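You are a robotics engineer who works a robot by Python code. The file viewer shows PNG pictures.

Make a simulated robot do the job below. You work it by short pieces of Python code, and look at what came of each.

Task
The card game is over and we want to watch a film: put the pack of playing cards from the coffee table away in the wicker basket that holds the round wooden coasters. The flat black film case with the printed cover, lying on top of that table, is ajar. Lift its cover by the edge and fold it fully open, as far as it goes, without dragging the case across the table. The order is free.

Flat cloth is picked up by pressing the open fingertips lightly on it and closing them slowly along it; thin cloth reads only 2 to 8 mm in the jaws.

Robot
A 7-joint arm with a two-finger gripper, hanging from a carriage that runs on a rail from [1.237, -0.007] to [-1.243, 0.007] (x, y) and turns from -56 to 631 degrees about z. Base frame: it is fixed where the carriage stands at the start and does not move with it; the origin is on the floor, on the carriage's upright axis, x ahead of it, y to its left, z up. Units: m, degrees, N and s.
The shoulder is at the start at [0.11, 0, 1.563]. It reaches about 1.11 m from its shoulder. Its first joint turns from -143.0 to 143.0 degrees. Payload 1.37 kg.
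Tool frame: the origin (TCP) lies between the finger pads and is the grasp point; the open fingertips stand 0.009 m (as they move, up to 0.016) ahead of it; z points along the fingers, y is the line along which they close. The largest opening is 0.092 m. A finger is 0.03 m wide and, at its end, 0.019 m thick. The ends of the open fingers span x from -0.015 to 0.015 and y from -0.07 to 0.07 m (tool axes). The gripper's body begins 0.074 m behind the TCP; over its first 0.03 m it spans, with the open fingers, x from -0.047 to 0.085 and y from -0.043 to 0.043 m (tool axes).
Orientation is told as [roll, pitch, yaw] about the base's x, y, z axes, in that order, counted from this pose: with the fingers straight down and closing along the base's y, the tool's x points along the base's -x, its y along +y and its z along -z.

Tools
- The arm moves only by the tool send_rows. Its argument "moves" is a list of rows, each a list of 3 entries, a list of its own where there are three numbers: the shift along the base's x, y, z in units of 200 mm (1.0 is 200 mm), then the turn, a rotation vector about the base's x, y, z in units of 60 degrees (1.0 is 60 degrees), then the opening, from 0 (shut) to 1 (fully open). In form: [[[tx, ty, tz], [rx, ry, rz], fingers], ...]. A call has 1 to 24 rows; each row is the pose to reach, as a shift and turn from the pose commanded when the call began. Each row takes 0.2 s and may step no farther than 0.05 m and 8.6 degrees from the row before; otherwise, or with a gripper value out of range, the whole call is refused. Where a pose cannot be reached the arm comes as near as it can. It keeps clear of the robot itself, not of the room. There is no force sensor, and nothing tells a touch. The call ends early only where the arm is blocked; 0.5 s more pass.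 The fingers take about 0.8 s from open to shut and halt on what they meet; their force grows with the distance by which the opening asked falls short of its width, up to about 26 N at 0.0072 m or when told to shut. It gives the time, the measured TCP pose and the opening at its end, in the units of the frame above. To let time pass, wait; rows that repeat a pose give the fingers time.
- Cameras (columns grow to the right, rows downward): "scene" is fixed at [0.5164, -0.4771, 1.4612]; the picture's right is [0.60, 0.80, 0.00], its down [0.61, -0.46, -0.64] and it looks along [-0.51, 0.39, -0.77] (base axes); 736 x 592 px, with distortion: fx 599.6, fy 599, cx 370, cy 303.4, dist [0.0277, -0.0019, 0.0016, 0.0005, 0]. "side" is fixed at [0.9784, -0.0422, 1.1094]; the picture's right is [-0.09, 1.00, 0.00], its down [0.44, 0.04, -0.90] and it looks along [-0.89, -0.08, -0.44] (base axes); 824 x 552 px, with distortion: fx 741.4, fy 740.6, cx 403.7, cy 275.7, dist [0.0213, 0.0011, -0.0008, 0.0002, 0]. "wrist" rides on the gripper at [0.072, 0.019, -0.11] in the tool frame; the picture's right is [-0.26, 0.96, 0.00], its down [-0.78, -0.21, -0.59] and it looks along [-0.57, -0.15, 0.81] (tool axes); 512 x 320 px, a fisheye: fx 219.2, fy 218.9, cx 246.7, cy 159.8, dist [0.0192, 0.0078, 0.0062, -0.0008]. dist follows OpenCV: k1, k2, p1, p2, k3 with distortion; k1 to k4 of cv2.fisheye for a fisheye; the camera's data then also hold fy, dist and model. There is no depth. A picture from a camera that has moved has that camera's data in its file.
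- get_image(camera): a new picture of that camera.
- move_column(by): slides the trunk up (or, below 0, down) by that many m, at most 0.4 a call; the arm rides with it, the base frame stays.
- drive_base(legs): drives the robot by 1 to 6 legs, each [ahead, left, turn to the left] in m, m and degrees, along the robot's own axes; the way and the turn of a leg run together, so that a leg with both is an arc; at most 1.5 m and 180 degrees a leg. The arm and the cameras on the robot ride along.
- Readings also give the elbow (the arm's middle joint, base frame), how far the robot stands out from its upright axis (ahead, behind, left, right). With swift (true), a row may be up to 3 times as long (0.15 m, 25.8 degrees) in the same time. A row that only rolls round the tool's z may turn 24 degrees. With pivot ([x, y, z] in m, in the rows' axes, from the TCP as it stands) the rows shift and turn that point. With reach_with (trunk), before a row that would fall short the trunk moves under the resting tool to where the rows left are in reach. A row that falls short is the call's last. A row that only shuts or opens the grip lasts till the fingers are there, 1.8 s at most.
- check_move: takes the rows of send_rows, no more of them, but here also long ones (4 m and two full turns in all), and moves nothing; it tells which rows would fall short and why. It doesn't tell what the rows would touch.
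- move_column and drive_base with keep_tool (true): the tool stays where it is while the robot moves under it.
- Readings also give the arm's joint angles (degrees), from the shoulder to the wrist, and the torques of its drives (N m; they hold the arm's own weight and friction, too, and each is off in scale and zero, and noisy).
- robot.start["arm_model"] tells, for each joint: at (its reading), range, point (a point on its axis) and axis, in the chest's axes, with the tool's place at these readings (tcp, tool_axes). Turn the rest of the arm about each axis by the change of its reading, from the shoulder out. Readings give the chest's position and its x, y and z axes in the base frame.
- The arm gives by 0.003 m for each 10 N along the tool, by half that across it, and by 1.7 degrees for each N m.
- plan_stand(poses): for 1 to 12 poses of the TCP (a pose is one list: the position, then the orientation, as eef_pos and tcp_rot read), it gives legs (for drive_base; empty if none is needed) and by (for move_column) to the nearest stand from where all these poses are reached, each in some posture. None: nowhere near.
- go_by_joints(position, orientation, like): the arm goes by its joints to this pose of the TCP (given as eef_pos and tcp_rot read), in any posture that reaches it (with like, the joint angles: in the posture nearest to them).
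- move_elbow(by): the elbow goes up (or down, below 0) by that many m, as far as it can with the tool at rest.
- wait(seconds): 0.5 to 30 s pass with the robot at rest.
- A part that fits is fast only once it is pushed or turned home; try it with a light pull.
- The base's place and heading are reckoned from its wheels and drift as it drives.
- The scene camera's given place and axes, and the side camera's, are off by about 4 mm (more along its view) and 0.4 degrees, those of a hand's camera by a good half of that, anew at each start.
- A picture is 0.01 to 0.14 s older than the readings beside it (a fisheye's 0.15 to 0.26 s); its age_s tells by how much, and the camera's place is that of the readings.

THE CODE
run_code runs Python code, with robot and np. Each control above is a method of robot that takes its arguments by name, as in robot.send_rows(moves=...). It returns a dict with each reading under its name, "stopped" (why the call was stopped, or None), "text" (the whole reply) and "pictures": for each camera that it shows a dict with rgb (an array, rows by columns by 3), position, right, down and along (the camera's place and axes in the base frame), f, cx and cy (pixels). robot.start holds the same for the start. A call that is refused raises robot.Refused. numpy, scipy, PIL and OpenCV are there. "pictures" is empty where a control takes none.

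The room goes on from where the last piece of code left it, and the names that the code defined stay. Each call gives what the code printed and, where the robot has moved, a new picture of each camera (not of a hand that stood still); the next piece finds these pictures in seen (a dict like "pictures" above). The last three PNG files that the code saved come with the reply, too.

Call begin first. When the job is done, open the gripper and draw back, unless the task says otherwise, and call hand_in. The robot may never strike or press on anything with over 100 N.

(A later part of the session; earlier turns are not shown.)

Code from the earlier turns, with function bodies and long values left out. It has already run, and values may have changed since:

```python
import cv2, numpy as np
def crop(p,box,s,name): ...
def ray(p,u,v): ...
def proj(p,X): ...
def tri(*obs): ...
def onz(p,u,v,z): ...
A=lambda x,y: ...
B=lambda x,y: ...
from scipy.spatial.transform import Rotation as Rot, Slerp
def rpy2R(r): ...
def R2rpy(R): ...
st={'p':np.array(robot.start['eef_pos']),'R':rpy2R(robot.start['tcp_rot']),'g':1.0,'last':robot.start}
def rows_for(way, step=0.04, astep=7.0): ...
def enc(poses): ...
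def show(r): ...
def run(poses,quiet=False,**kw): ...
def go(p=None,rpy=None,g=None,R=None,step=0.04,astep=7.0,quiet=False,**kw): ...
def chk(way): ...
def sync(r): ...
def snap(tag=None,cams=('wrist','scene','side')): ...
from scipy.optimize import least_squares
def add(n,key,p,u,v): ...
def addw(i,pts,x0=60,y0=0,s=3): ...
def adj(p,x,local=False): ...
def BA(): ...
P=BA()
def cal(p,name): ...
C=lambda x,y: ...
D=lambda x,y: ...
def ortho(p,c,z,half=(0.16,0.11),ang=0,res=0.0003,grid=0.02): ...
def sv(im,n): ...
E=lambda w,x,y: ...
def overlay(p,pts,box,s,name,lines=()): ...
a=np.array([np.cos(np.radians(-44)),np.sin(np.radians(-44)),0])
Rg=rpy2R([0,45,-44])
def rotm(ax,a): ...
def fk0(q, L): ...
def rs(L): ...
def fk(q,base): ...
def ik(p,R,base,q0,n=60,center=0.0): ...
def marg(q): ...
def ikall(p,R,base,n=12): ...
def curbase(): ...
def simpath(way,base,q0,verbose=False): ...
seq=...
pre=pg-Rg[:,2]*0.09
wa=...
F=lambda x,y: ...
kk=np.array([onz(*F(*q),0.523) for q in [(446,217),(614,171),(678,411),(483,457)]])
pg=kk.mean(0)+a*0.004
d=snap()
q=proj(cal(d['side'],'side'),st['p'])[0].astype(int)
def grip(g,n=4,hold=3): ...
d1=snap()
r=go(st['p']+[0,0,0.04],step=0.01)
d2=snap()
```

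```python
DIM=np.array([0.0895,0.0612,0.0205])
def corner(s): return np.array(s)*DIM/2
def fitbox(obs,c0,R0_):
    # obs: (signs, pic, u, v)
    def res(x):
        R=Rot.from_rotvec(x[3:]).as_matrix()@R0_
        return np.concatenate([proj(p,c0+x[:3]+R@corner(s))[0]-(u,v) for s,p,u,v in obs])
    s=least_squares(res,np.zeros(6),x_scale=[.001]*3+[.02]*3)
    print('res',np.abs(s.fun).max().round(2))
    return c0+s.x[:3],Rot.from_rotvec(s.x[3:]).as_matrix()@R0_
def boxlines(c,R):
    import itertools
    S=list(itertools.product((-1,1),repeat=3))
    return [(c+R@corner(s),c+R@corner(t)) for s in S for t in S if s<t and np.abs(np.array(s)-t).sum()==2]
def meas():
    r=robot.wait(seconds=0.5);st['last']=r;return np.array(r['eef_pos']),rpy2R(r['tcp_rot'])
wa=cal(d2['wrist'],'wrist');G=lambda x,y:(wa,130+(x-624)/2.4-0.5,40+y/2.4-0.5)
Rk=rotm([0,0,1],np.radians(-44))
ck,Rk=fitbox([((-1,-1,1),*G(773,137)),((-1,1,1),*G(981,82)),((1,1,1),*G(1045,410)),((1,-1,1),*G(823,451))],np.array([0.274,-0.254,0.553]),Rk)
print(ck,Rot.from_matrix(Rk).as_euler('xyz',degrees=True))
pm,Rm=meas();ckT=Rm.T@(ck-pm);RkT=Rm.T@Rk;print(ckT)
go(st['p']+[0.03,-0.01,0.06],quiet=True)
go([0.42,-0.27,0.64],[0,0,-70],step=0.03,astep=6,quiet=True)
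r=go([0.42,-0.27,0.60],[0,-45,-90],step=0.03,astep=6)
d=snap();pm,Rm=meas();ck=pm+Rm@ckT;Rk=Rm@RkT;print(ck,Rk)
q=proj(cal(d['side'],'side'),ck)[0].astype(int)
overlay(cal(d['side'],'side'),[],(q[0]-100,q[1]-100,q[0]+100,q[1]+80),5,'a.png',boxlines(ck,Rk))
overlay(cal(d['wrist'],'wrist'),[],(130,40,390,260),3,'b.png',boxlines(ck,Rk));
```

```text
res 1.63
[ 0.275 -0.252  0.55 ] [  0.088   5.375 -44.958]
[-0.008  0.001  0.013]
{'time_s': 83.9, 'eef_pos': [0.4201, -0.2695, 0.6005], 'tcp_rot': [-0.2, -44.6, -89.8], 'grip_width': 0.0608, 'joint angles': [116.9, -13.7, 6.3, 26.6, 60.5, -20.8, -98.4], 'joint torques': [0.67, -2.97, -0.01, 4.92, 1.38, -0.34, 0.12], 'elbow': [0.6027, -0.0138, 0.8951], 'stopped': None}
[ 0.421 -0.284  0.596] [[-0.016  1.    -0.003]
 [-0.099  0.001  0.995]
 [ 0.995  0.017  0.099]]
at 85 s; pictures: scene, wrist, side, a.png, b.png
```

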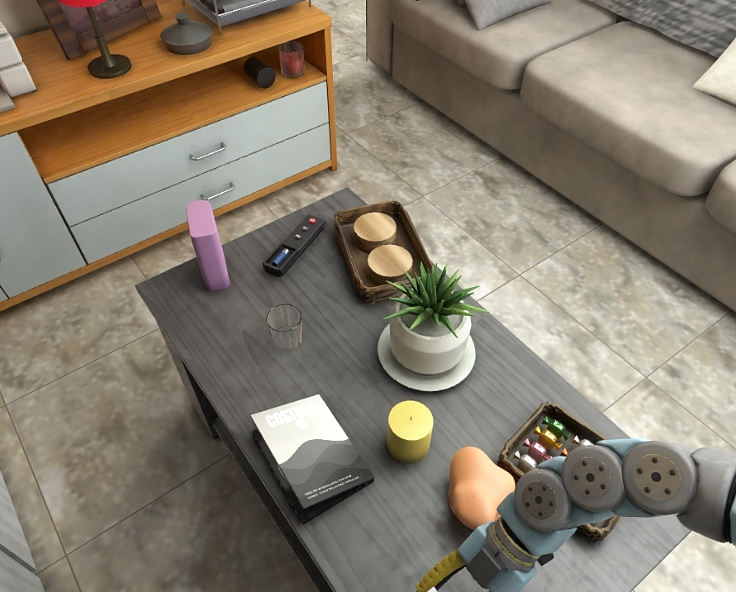

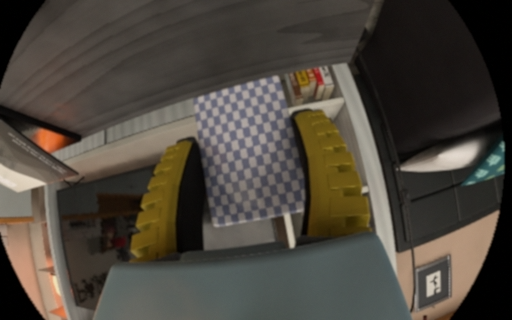

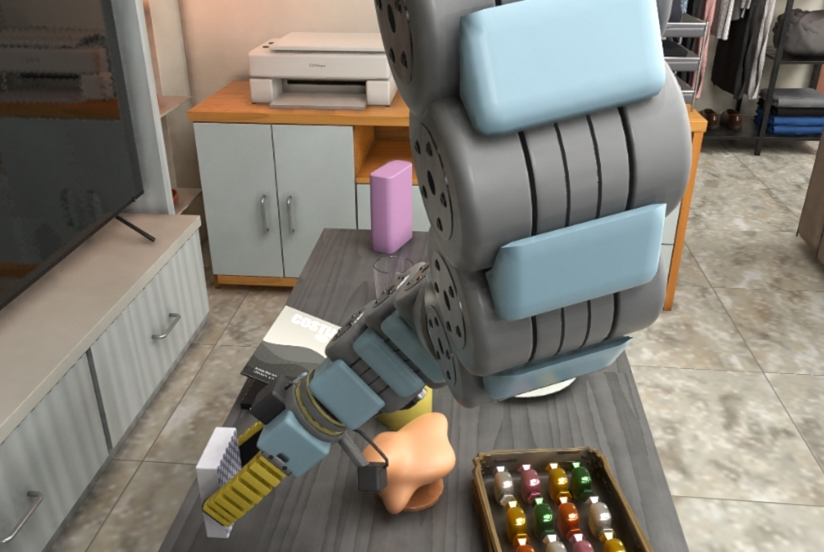

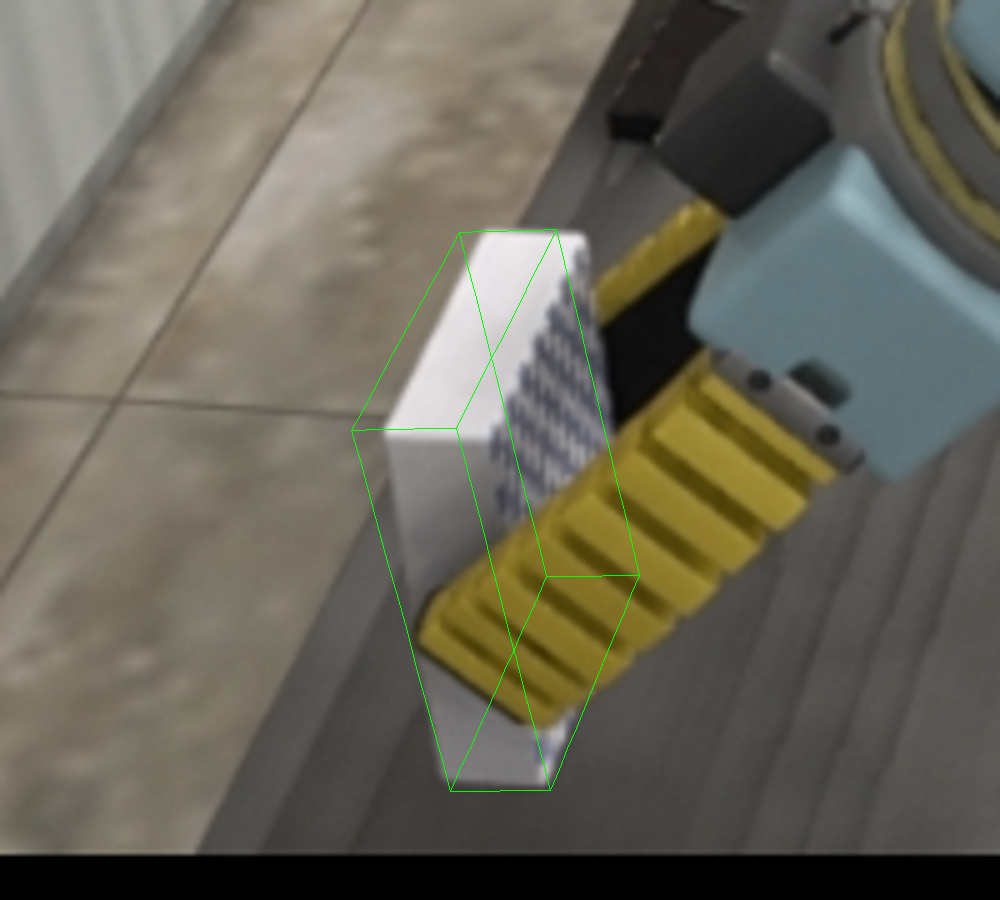

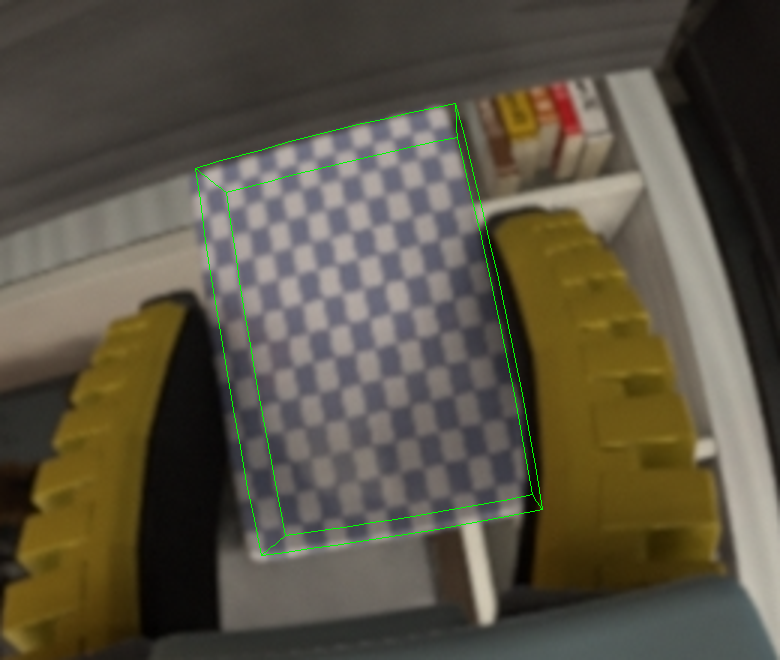

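```python
s_=cal(d['side'],'side');wa=cal(d['wrist'],'wrist');bx=(q[0]-100,q[1]-100)
Sx=lambda x,y:(s_,bx[0]+x/5-0.5,bx[1]+y/5-0.5);Wx=lambda x,y:(wa,130+x/3-0.5,40+y/3-0.5)
ck,Rk=fitbox([((1,1,-1),*Sx(384,434)),((1,1,1),*Sx(492,438)),((1,-1,-1),*Sx(483,231)),((1,-1,1),*Sx(587,233)),((-1,1,-1),*Sx(444,783)),((-1,1,1),*Sx(549,786)),
 ((-1,-1,1),*Wx(190,172)),((-1,1,1),*Wx(448,104)),((1,1,1),*Wx(528,513)),((1,-1,1),*Wx(251,563))],ck,Rk)
print(ck,Rk,pm,R2rpy(Rm));ckT=Rm.T@(ck-pm);RkT=Rm.T@Rk
overlay(s_,[],(q[0]-100,q[1]-100,q[0]+100,q[1]+80),5,'a.png',boxlines(ck,Rk));
```

```text
res 3.43
[ 0.42  -0.283  0.596] [[-0.008  1.    -0.022]
 [-0.016  0.021  1.   ]
 [ 1.     0.008  0.016]] [ 0.42  -0.27   0.601] [ -0.1 -44.6 -89.8]
at 85 s; pictures: a.png
```

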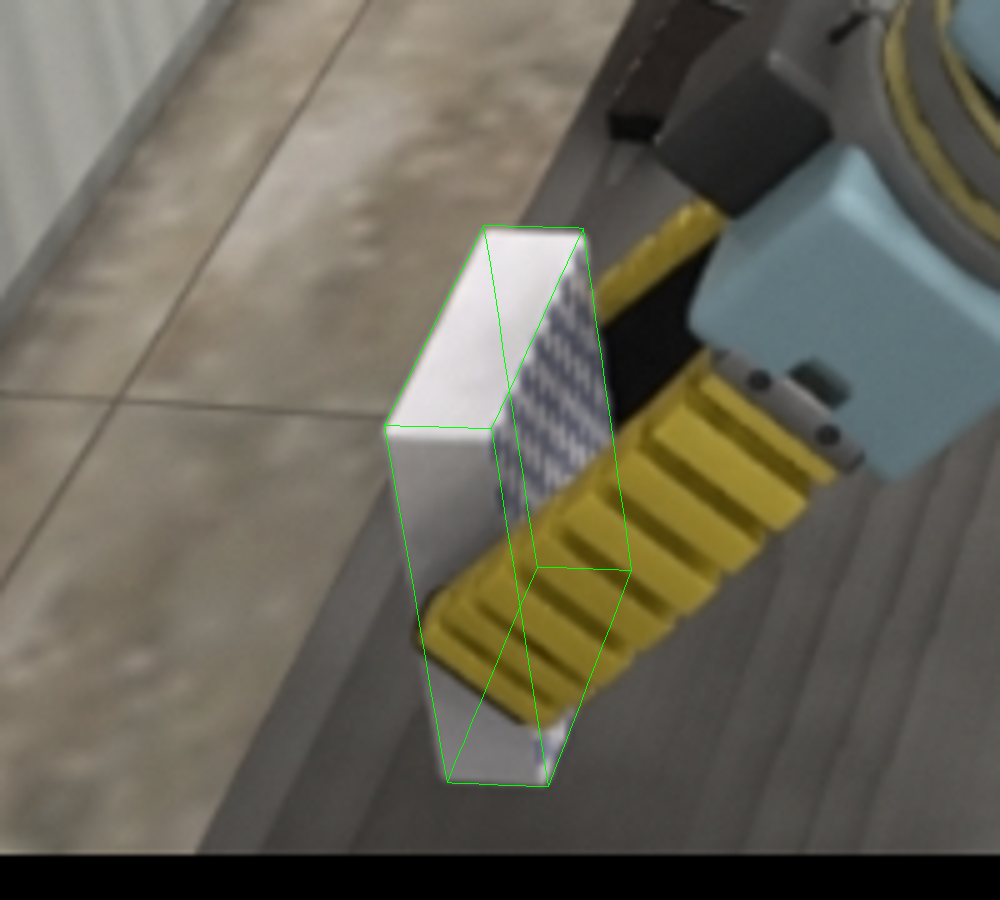

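```python
go([0.428,-0.255,0.575],[0,-45.5,-90],step=0.015,quiet=True)
r=go([0.428,-0.255,0.555],step=0.005)
r=go([0.428,-0.255,0.551],step=0.002)
d=snap();sv(overlay(d['wrist'],[],(130,20,390,240),3,None),'a.png')
grip(0.70,n=8,hold=2);grip(0.92,n=3,hold=2)
d=snap();sv(overlay(d['wrist'],[],(130,20,390,240),3,None),'b.png')
```

```text
{'time_s': 87.1, 'eef_pos': [0.4265, -0.2539, 0.5548], 'tcp_rot': [0.0, -45.5, -89.7], 'grip_width': 0.0608, 'joint angles': [113.4, -12.1, 6.3, 22.7, 68.5, -18.8, -109.0], 'joint torques': [0.89, -2.54, 0.22, 4.45, 1.28, -0.62, 0.08], 'elbow': [0.5881, -0.0068, 0.8754], 'stopped': None}
{'time_s': 87.9, 'eef_pos': [0.4288, -0.2534, 0.5507], 'tcp_rot': [0.2, -45.5, -89.9], 'grip_width': 0.0608, 'joint angles': [113.1, -11.9, 6.2, 22.3, 68.9, -18.7, -109.8], 'joint torques': [1.8, -2.61, 0.56, 4.42, 0.91, 0.04, 0.1], 'elbow': [0.5873, -0.0026, 0.8749], 'stopped': None}
grip 0.0642 [0.4264, -0.2549, 0.551] [0.2, -45.2, -89.9]
grip 0.0847 [0.4265, -0.2549, 0.5509] [0.2, -45.2, -89.9]
at 93 s; pictures: scene, wrist, side, a.png, b.png
```

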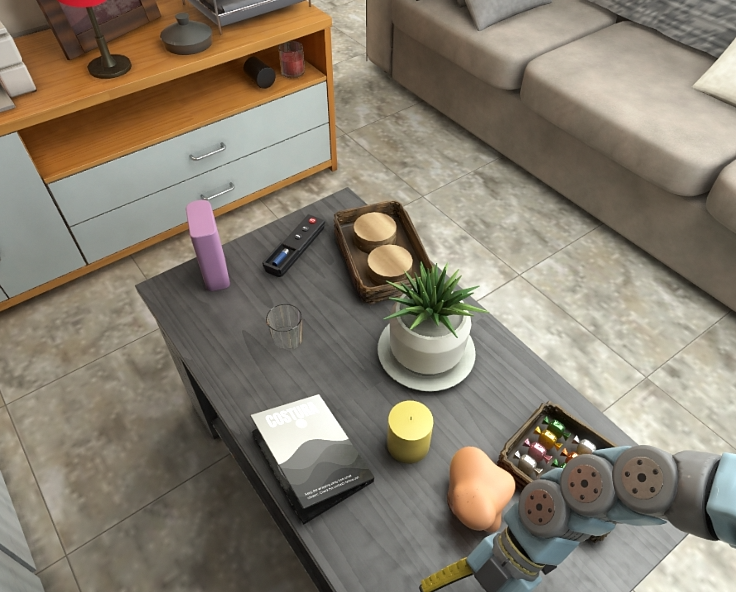

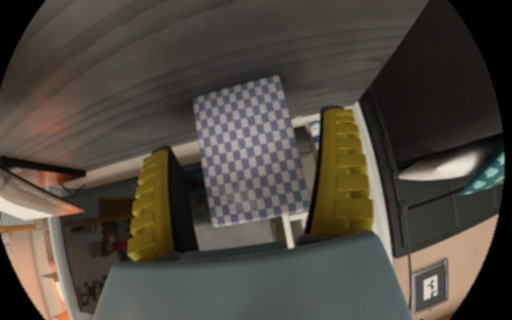

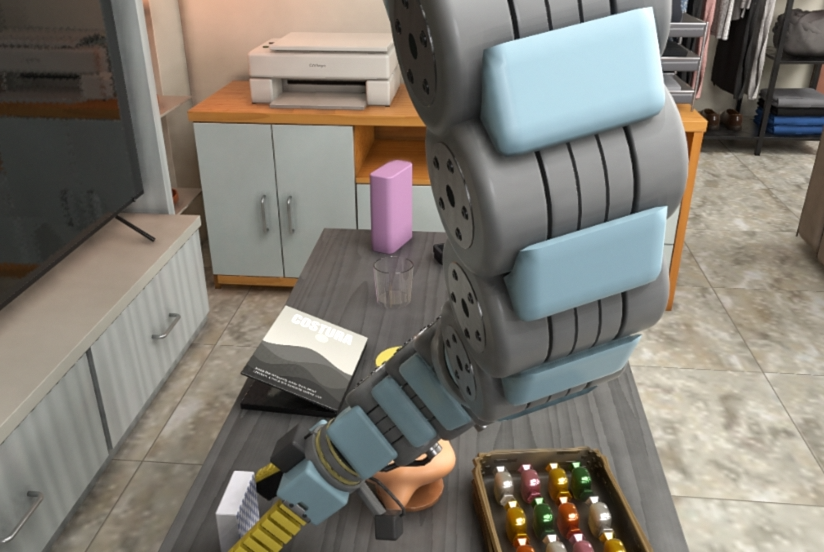

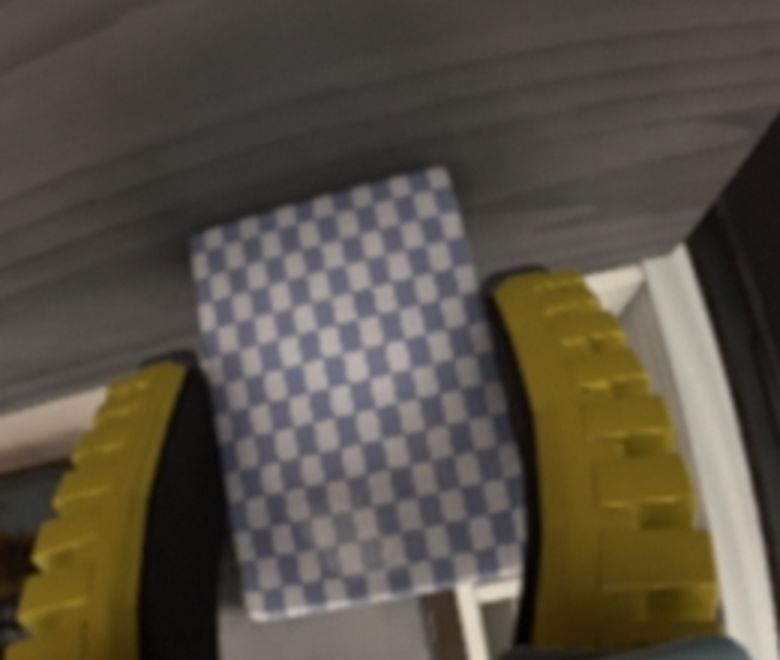

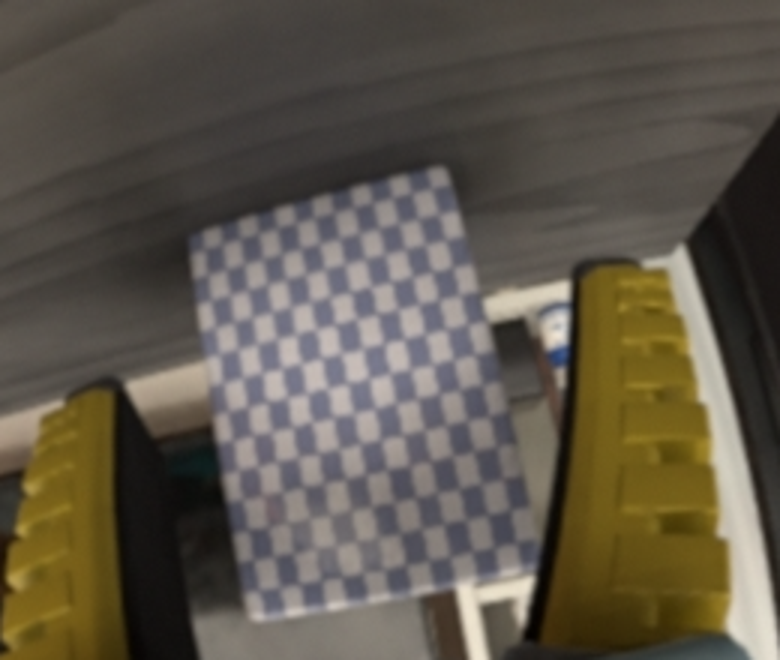

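```python
grip(1.0,n=2,hold=2)
go(st['p']-st['R'][:,2]*0.07,step=0.015,quiet=True)
r=go([0.428,-0.21,0.66])
R2=rpy2R([0,-45,0]);p2=np.array([0.4126,-0.268,0.5557]);R3=rpy2R([0,45,0])
way=[([0.38,-0.26,0.66],rpy2R([0,-45,-30]),1),(p2-R2[:,2]*0.09,R2,1),(p2,R2,1),(p2+[0,0,0.05],R2,1),([0.40,-0.268,0.6],rpy2R([0,0,0]),1),([0.38,-0.268,0.58],R3,1),([0.38,-0.268,0.546],R3,1)]
chk(way);
```

```text
grip 0.0917 [0.4255, -0.2545, 0.5502] [0.2, -45.2, -89.9]
{'time_s': 96.7, 'eef_pos': [0.4268, -0.2118, 0.6626], 'tcp_rot': [0.1, -45.1, -89.9], 'grip_width': 0.0917, 'joint angles': [120.7, -16.4, 27.6, 29.6, 92.5, -15.6, -90.4], 'joint torques': [0.62, -1.49, 2.06, 4.76, 1.03, 0.04, 0.16], 'elbow': [0.5685, 0.0901, 0.9624], 'stopped': None}
every row is in reach
at 97 s; pictures: scene, wrist, side
```

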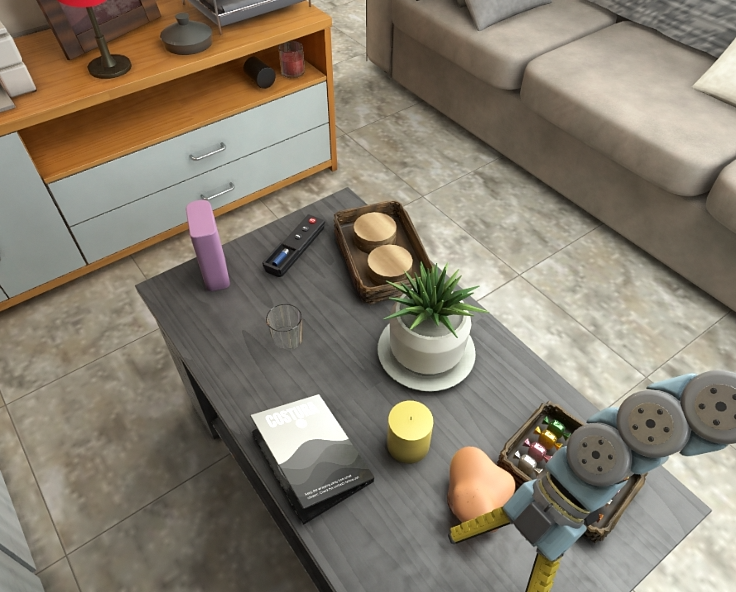

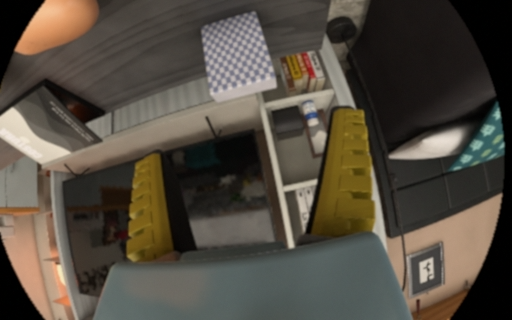

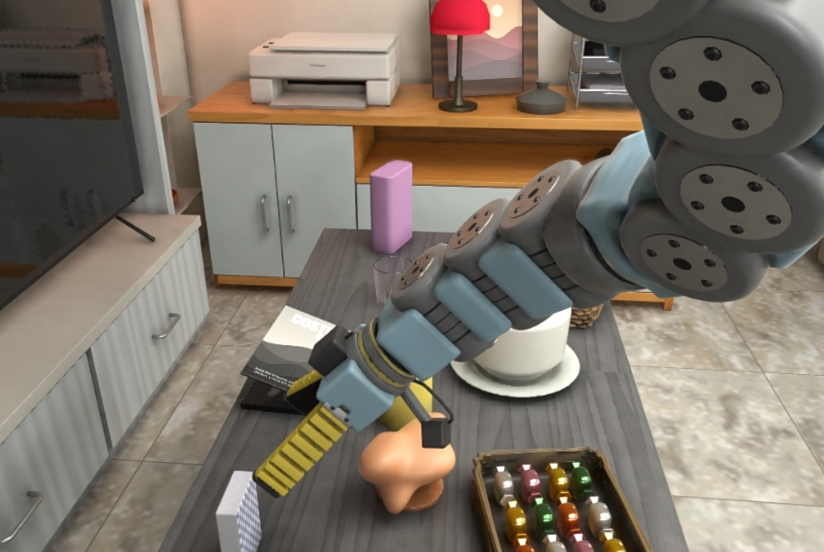

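```python
go([0.38,-0.26,0.66],[0,-45,-30],step=0.03,astep=6,quiet=True)
go([0.345,-0.268,0.65],R=R2,step=0.03,astep=6,quiet=True)
r=go(p2-R2[:,2]*0.08,g=0.7,step=0.02)
d=snap();ck=np.array([0.4266,-0.268,0.5467]);Rk=np.array([[0,1,0],[0,0,1],[1,0,0.]])
overlay(cal(d['wrist'],'wrist'),[],(130,20,390,240),3.5,'a.png',boxlines(ck,Rk));
```

```text
{'time_s': 101.6, 'eef_pos': [0.3554, -0.2663, 0.6118], 'tcp_rot': [0.0, -45.0, 0.2], 'grip_width': 0.0642, 'joint angles': [61.1, -1.3, 21.9, 17.1, 81.0, -33.6, -131.4], 'joint torques': [1.58, 7.94, 4.51, 0.46, 1.22, -0.74, 0.1], 'elbow': [0.2709, -0.0967, 0.9085], 'stopped': None}
at 102 s; pictures: scene, wrist, side, a.png
```

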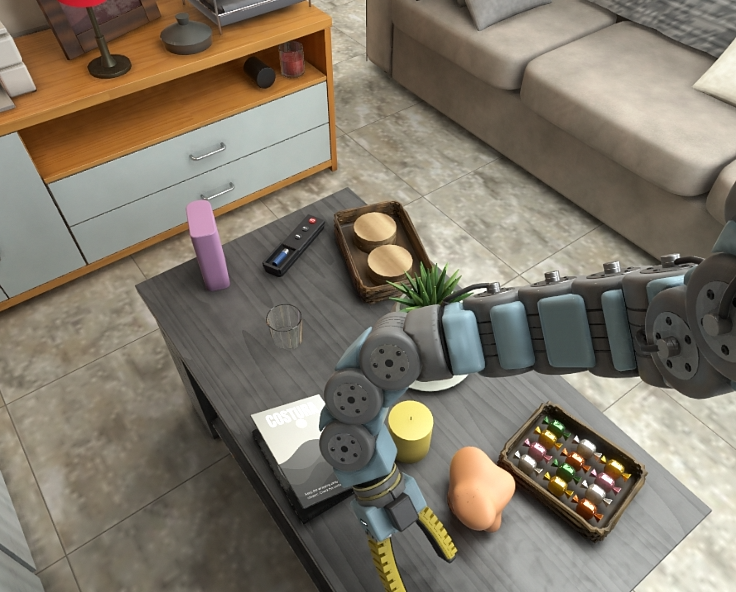

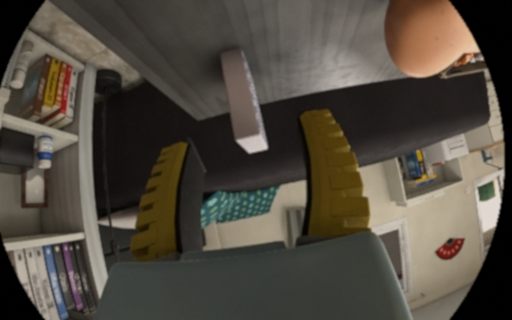

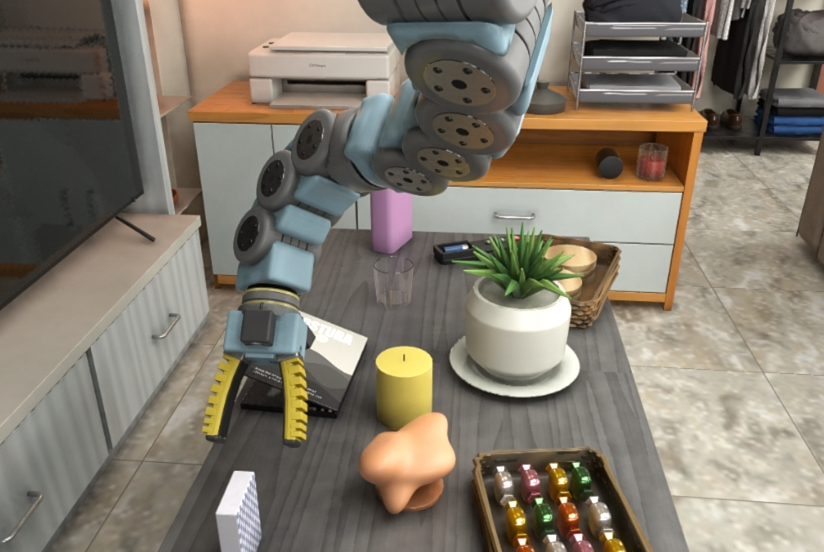

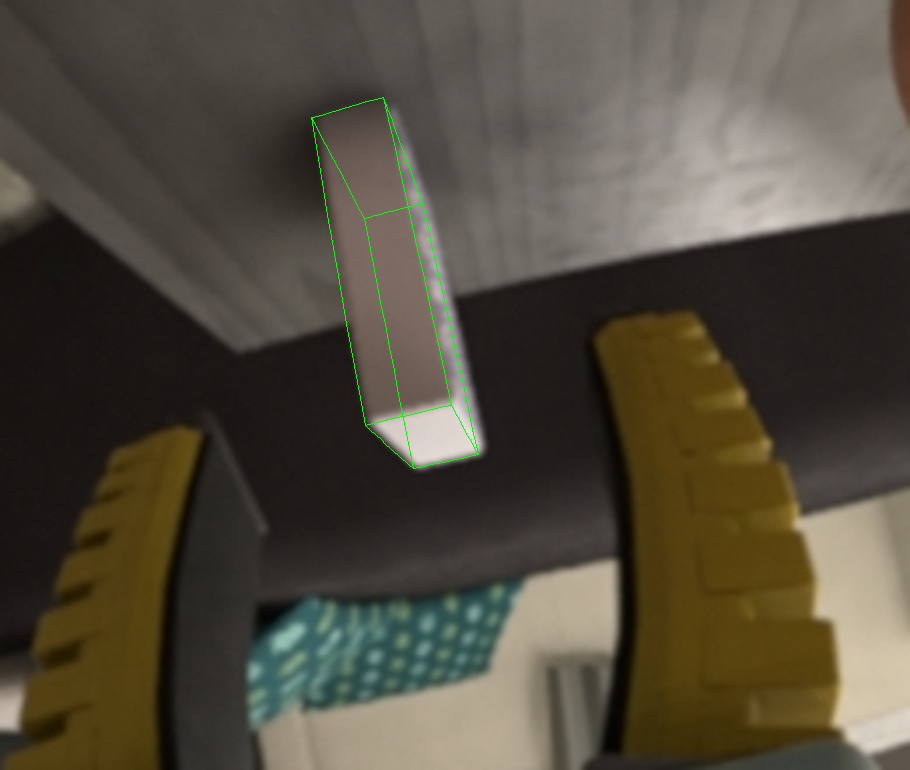

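```python
p2=np.array([0.4126,-0.2672,0.5557])
go(p2,g=0.55,step=0.015)
grip(0.28,n=4,hold=1);grip(0.0,n=5,hold=3)
d1=snap()
r=go(st['p']+[0,0,0.04],step=0.01)
d2=snap()
sv(np.hstack([overlay(d1['wrist'],[],(130,20,390,260),2.4,None),overlay(d2['wrist'],[],(130,20,390,260),2.4,None)]),'a.png')
```

```text
{'time_s': 103.6, 'eef_pos': [0.412, -0.2676, 0.5545], 'tcp_rot': [0.1, -45.1, -0.3], 'grip_width': 0.0516, 'joint angles': [55.0, -1.7, 17.3, 15.4, 75.5, -30.5, -133.4], 'joint torques': [1.54, 8.08, 4.75, 0.53, 1.09, -0.7, 0.06], 'elbow': [0.3076, -0.1086, 0.8739], 'stopped': None}
grip 0.0263 [0.4115, -0.2675, 0.5545] [0.1, -45.1, -0.2]
grip 0.012 [0.4112, -0.2663, 0.5559] [-0.4, -45.1, 0.1]
{'time_s': 109.3, 'eef_pos': [0.4112, -0.2681, 0.5941], 'tcp_rot': [-0.2, -44.9, -0.1], 'grip_width': 0.0119, 'joint angles': [59.5, -3.1, 19.4, 19.0, 78.8, -31.8, -125.8], 'joint torques': [0.58, 5.27, 3.83, 4.23, 1.27, -0.4, 0.04], 'elbow': [0.3017, -0.0843, 0.8923], 'stopped': None}
at 110 s; pictures: scene, wrist, side, a.png
```

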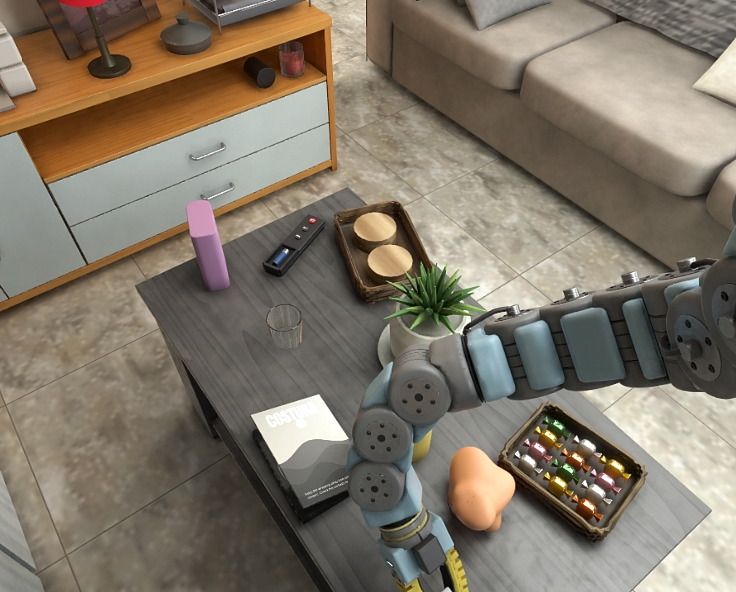

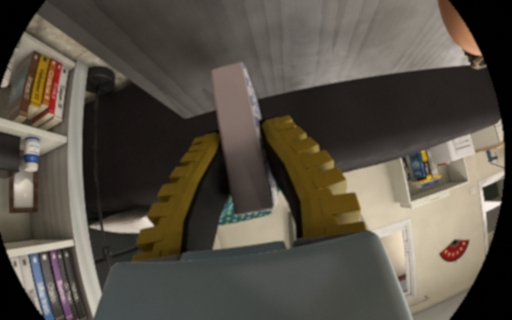

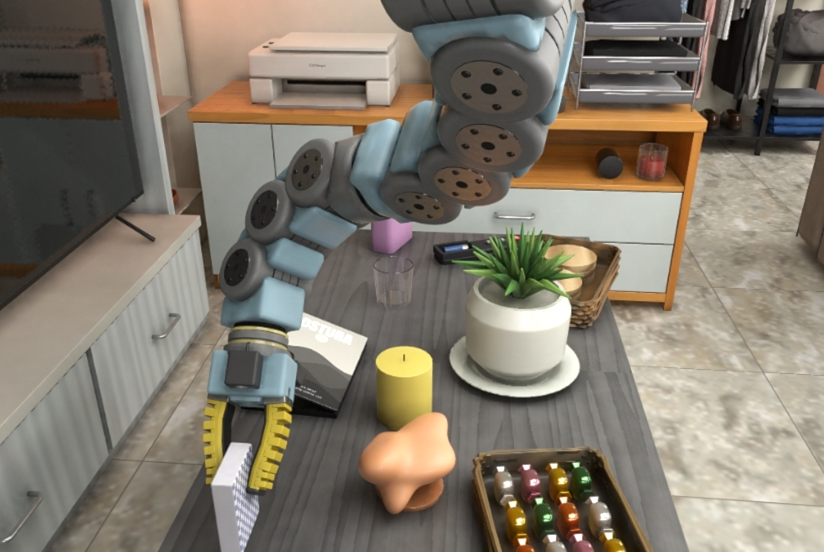

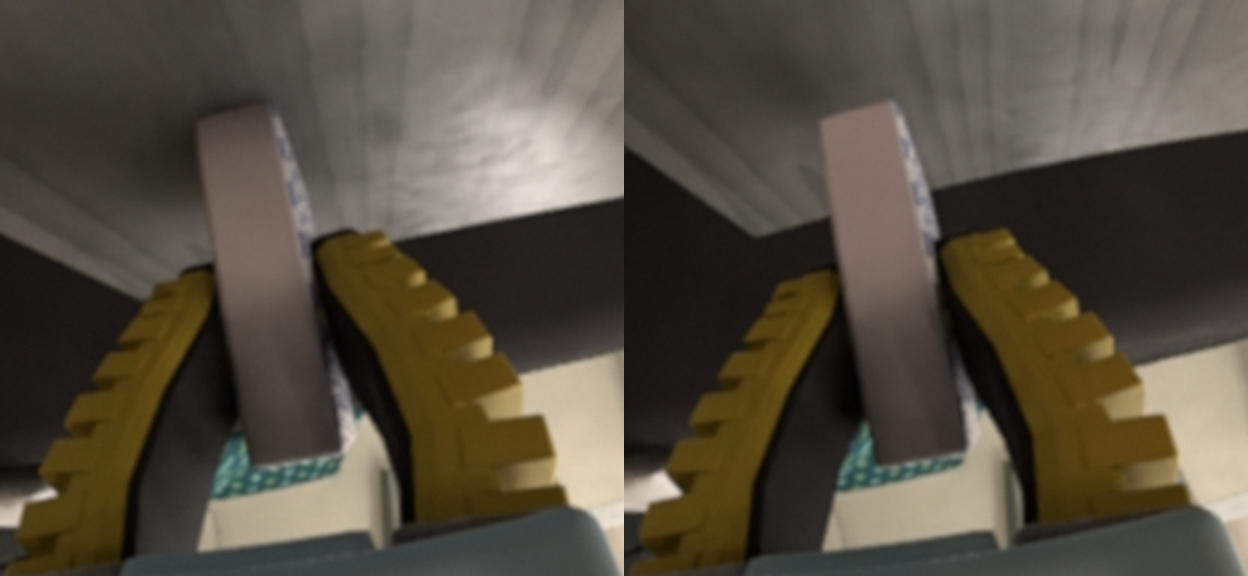

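```python
way=[([0.38,-0.268,0.6],rpy2R([0,0,0]),0),([0.35,-0.268,0.585],R3,0),([0.35,-0.268,0.546],R3,0)]
r=chk(way)
if r['text'].startswith('every'):
    go([0.38,-0.268,0.6],[0,0,0],astep=5,quiet=True)
    r=go([0.35,-0.268,0.575],R=R3,astep=5)
    d=snap();pm,Rm=meas()
    ckT=R2.T@(ck+[0,0.001,0]-np.array([0.4112,-0.2668,0.5555]));RkT=R2.T@Rk
    ck2=pm+Rm@ckT;Rk2=Rm@RkT;print(ck2,Rk2)
    q=proj(cal(d['side'],'side'),ck2)[0].astype(int)
    overlay(cal(d['side'],'side'),[],(q[0]-100,q[1]-100,q[0]+100,q[1]+80),5,'a.png',boxlines(ck2,Rk2))
    overlay(cal(d['wrist'],'wrist'),[],(130,20,390,260),3,'b.png',boxlines(ck2,Rk2));
```

```text
every row is in reach
{'time_s': 114.4, 'eef_pos': [0.3486, -0.2656, 0.5754], 'tcp_rot': [-0.1, 44.9, 0.2], 'grip_width': 0.0119, 'joint angles': [-5.9, -8.4, 7.9, 25.1, -15.9, -35.9, -44.2], 'joint torques': [1.58, 2.4, 3.18, 2.92, -1.11, -0.98, 0.02], 'elbow': [0.4087, -0.1054, 0.8688], 'stopped': None}
[ 0.34  -0.266  0.56 ] [[ 1.    -0.002 -0.007]
 [ 0.007  0.004  1.   ]
 [-0.002 -1.     0.004]]
at 115 s; pictures: scene, wrist, side, a.png, b.png
```

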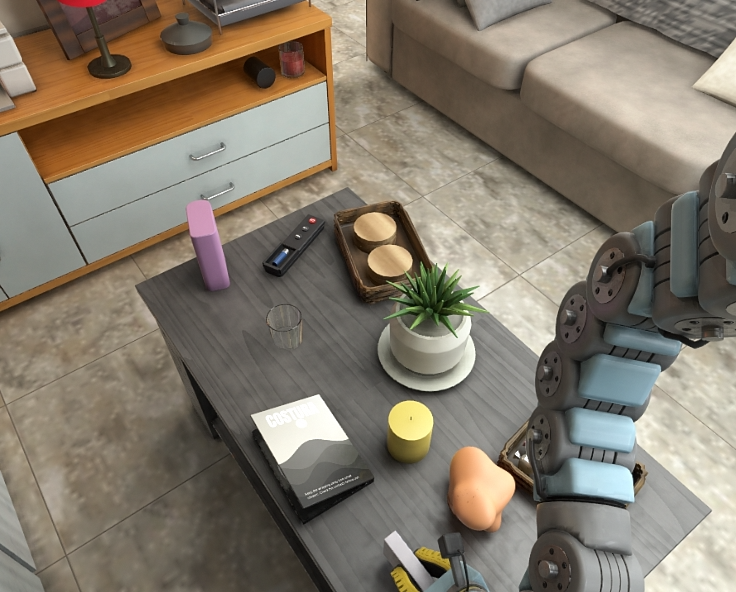

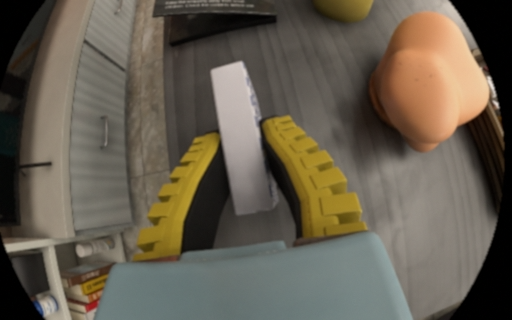

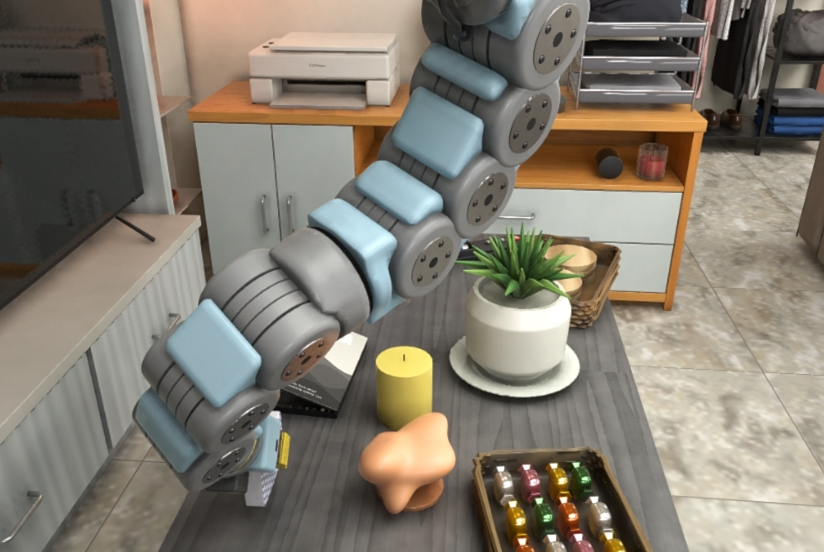

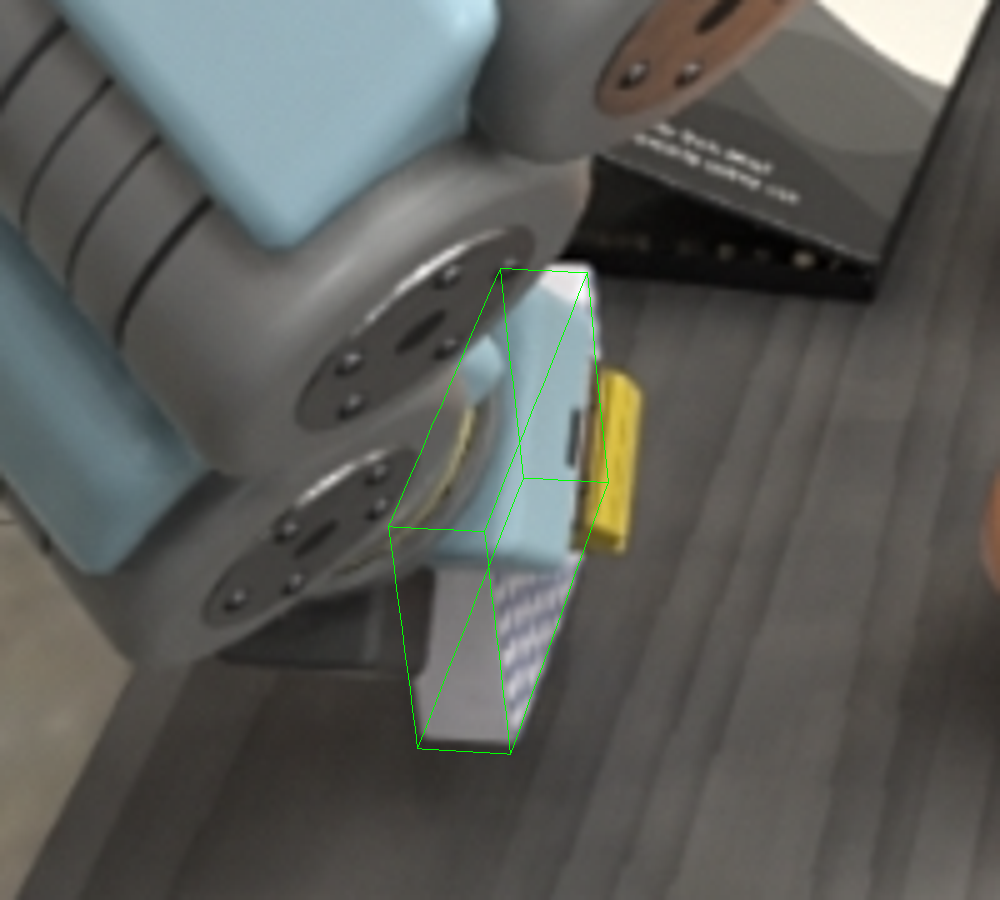

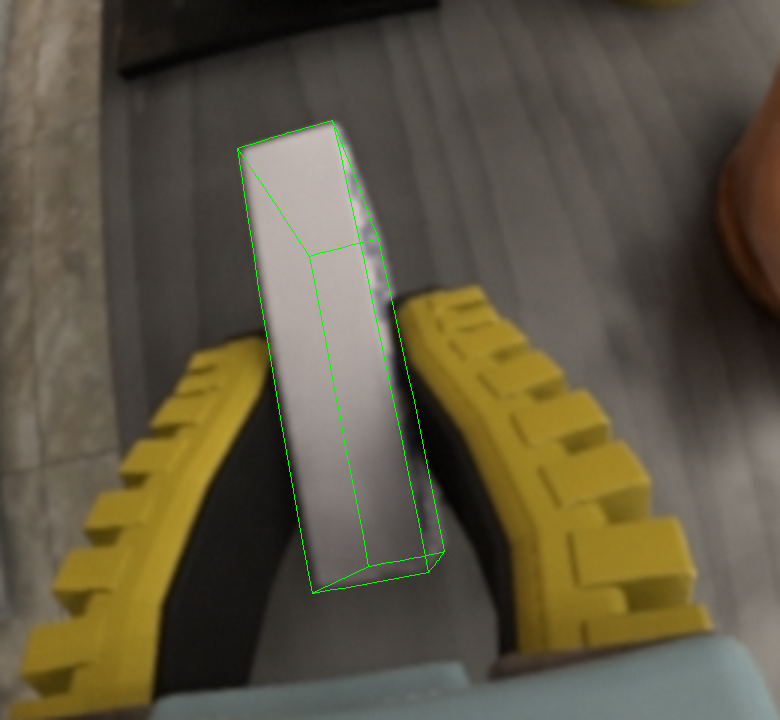

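```python
go([0.35,-0.268,0.553],step=0.007,quiet=True)
r=go([0.35,-0.268,0.5472],step=0.002)
grip(0.28,n=8,hold=2);grip(0.6,n=3,hold=2)
go(st['p']-st['R'][:,2]*0.03+[0,0,0.03],step=0.015,quiet=True)
r=go([0.341,-0.267,0.61],[0,0,0],astep=6)
d=snap();ck=np.array([0.341,-0.267,0.502+0.0306]);Rk=np.array([[1,0,0],[0,0,1],[0,-1,0.]])
q=proj(cal(d['side'],'side'),ck)[0].astype(int)
overlay(cal(d['side'],'side'),[],(q[0]-100,q[1]-130,q[0]+100,q[1]+50),5,'a.png',boxlines(ck,Rk))
overlay(cal(d['wrist'],'wrist'),[],(130,0,390,240),3.5,'b.png',boxlines(ck,Rk));
```

```text
{'time_s': 117.3, 'eef_pos': [0.351, -0.267, 0.5487], 'tcp_rot': [0.3, 45.1, 0.6], 'grip_width': 0.0119, 'joint angles': [-7.3, -7.2, 6.9, 22.6, -17.0, -34.1, -42.5], 'joint torques': [1.22, 3.75, 2.79, 1.64, -1.03, -0.66, 0.07], 'elbow': [0.4208, -0.1127, 0.8559], 'stopped': None}
grip 0.0271 [0.3497, -0.267, 0.5465] [0.3, 45.1, 0.4]
grip 0.0559 [0.3497, -0.2671, 0.5465] [0.3, 45.1, 0.4]
{'time_s': 125.0, 'eef_pos': [0.3406, -0.2667, 0.6101], 'tcp_rot': [-0.2, 0.1, -0.2], 'grip_width': 0.0559, 'joint angles': [55.6, -8.8, 25.0, 29.6, 43.5, -27.7, -85.9], 'joint torques': [0.41, 5.89, 2.8, 2.7, -0.05, -0.19, 0.14], 'elbow': [0.3263, -0.0486, 0.9386], 'stopped': None}
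at 125 s; pictures: scene, wrist, side, a.png, b.png
```

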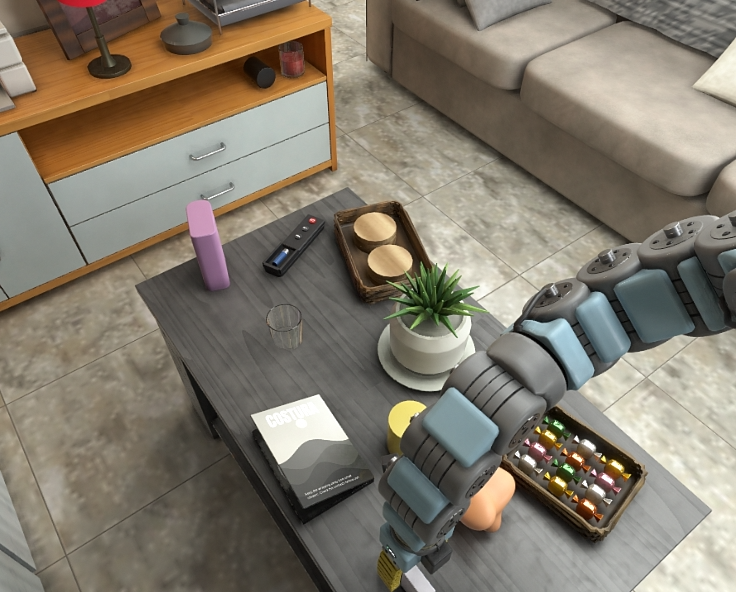

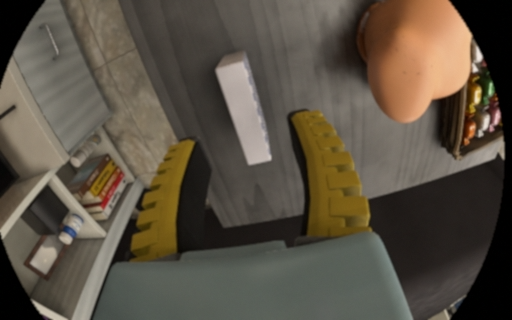

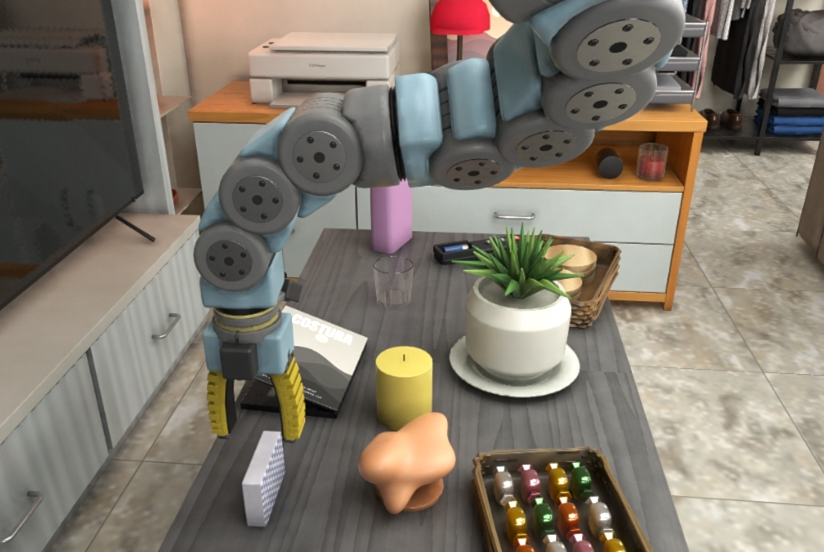

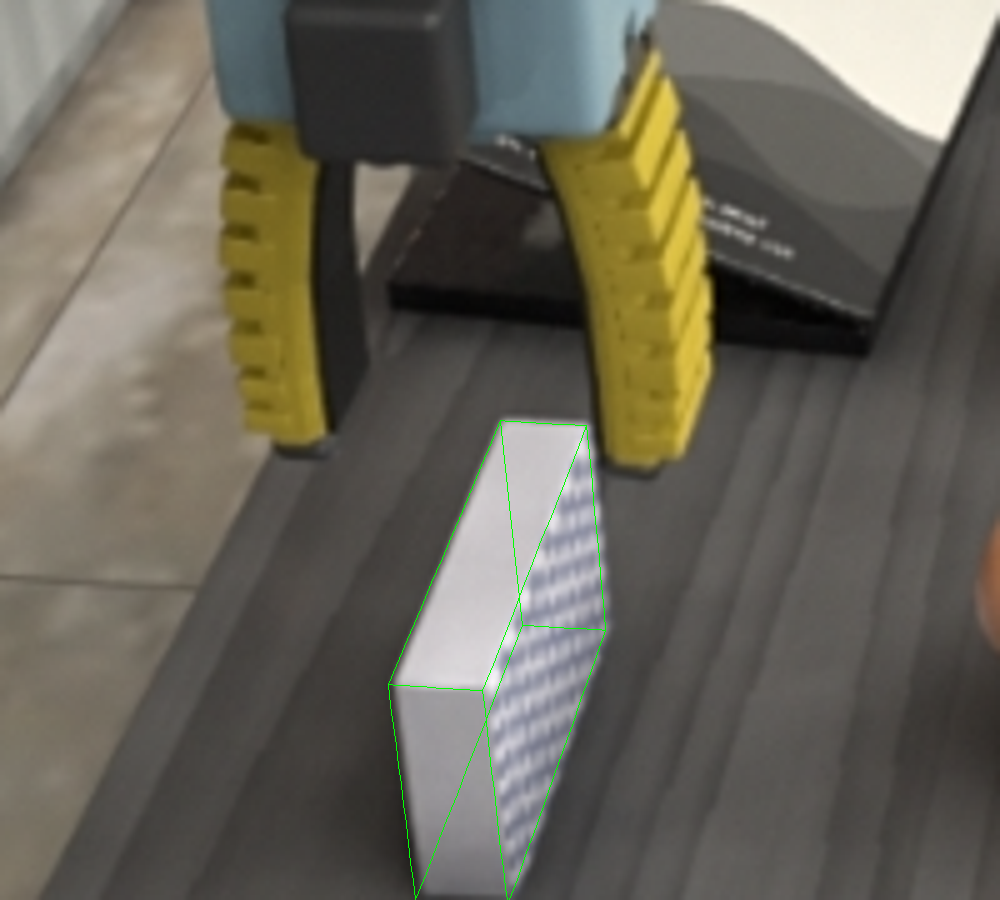

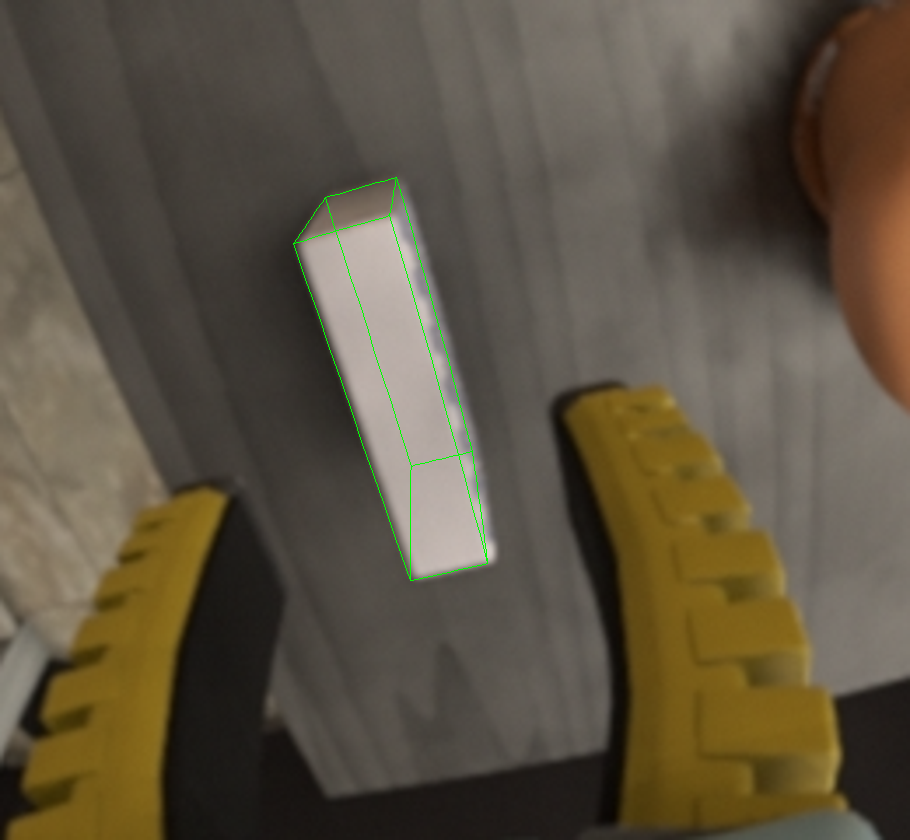

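```python
go([0.341,-0.2663,0.58],g=0.45,step=0.015,quiet=True)
r=go([0.341,-0.2663,0.565],step=0.005)
grip(0.28,n=3,hold=1);grip(0.0,n=5,hold=3)
d1=snap();pm1,Rm1=meas()
r=go(st['p']+[0,0,0.04],step=0.01)
d2=snap();pm,Rm=meas()
ck=np.array([0.3405,-0.2663,0.5326])
ckT=Rm1.T@(ck-pm1);RkT=Rm1.T@Rk;print(ckT)
ck2=pm+Rm@ckT;Rk2=Rm@RkT
q=proj(cal(d2['side'],'side'),ck2)[0].astype(int)
overlay(cal(d2['side'],'side'),[],(q[0]-100,q[1]-110,q[0]+100,q[1]+70),5,'b.png',boxlines(ck2,Rk2))
sv(np.hstack([overlay(d1['wrist'],[],(130,20,390,260),2.4,None),overlay(cal(d2['wrist'],'wrist'),[],(130,20,390,260),2.4,None,boxlines(ck2,Rk2))]),'a.png')
```

```text
{'time_s': 127.3, 'eef_pos': [0.3398, -0.2662, 0.5647], 'tcp_rot': [-0.1, 0.1, -0.2], 'grip_width': 0.0422, 'joint angles': [46.1, -8.6, 21.2, 26.5, 38.7, -25.4, -87.0], 'joint torques': [1.55, 2.64, 3.46, 1.87, -0.02, -0.19, 0.16], 'elbow': [0.3291, -0.0584, 0.9138], 'stopped': None}
grip 0.0267 [0.3399, -0.2659, 0.5648] [-0.1, 0.1, -0.2]
grip 0.0132 [0.3398, -0.2662, 0.5663] [-0.2, 0.2, -0.2]
{'time_s': 133.6, 'eef_pos': [0.3397, -0.2669, 0.6039], 'tcp_rot': [0.1, 0.1, -0.2], 'grip_width': 0.0113, 'joint angles': [54.7, -8.8, 24.3, 29.3, 42.8, -27.7, -86.3], 'joint torques': [0.48, 5.96, 2.96, 4.03, 0.04, -0.02, 0.07], 'elbow': [0.3278, -0.0519, 0.9335], 'stopped': None}
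[-0.001  0.     0.034]
at 135 s; pictures: scene, wrist, side, b.png, a.png
```

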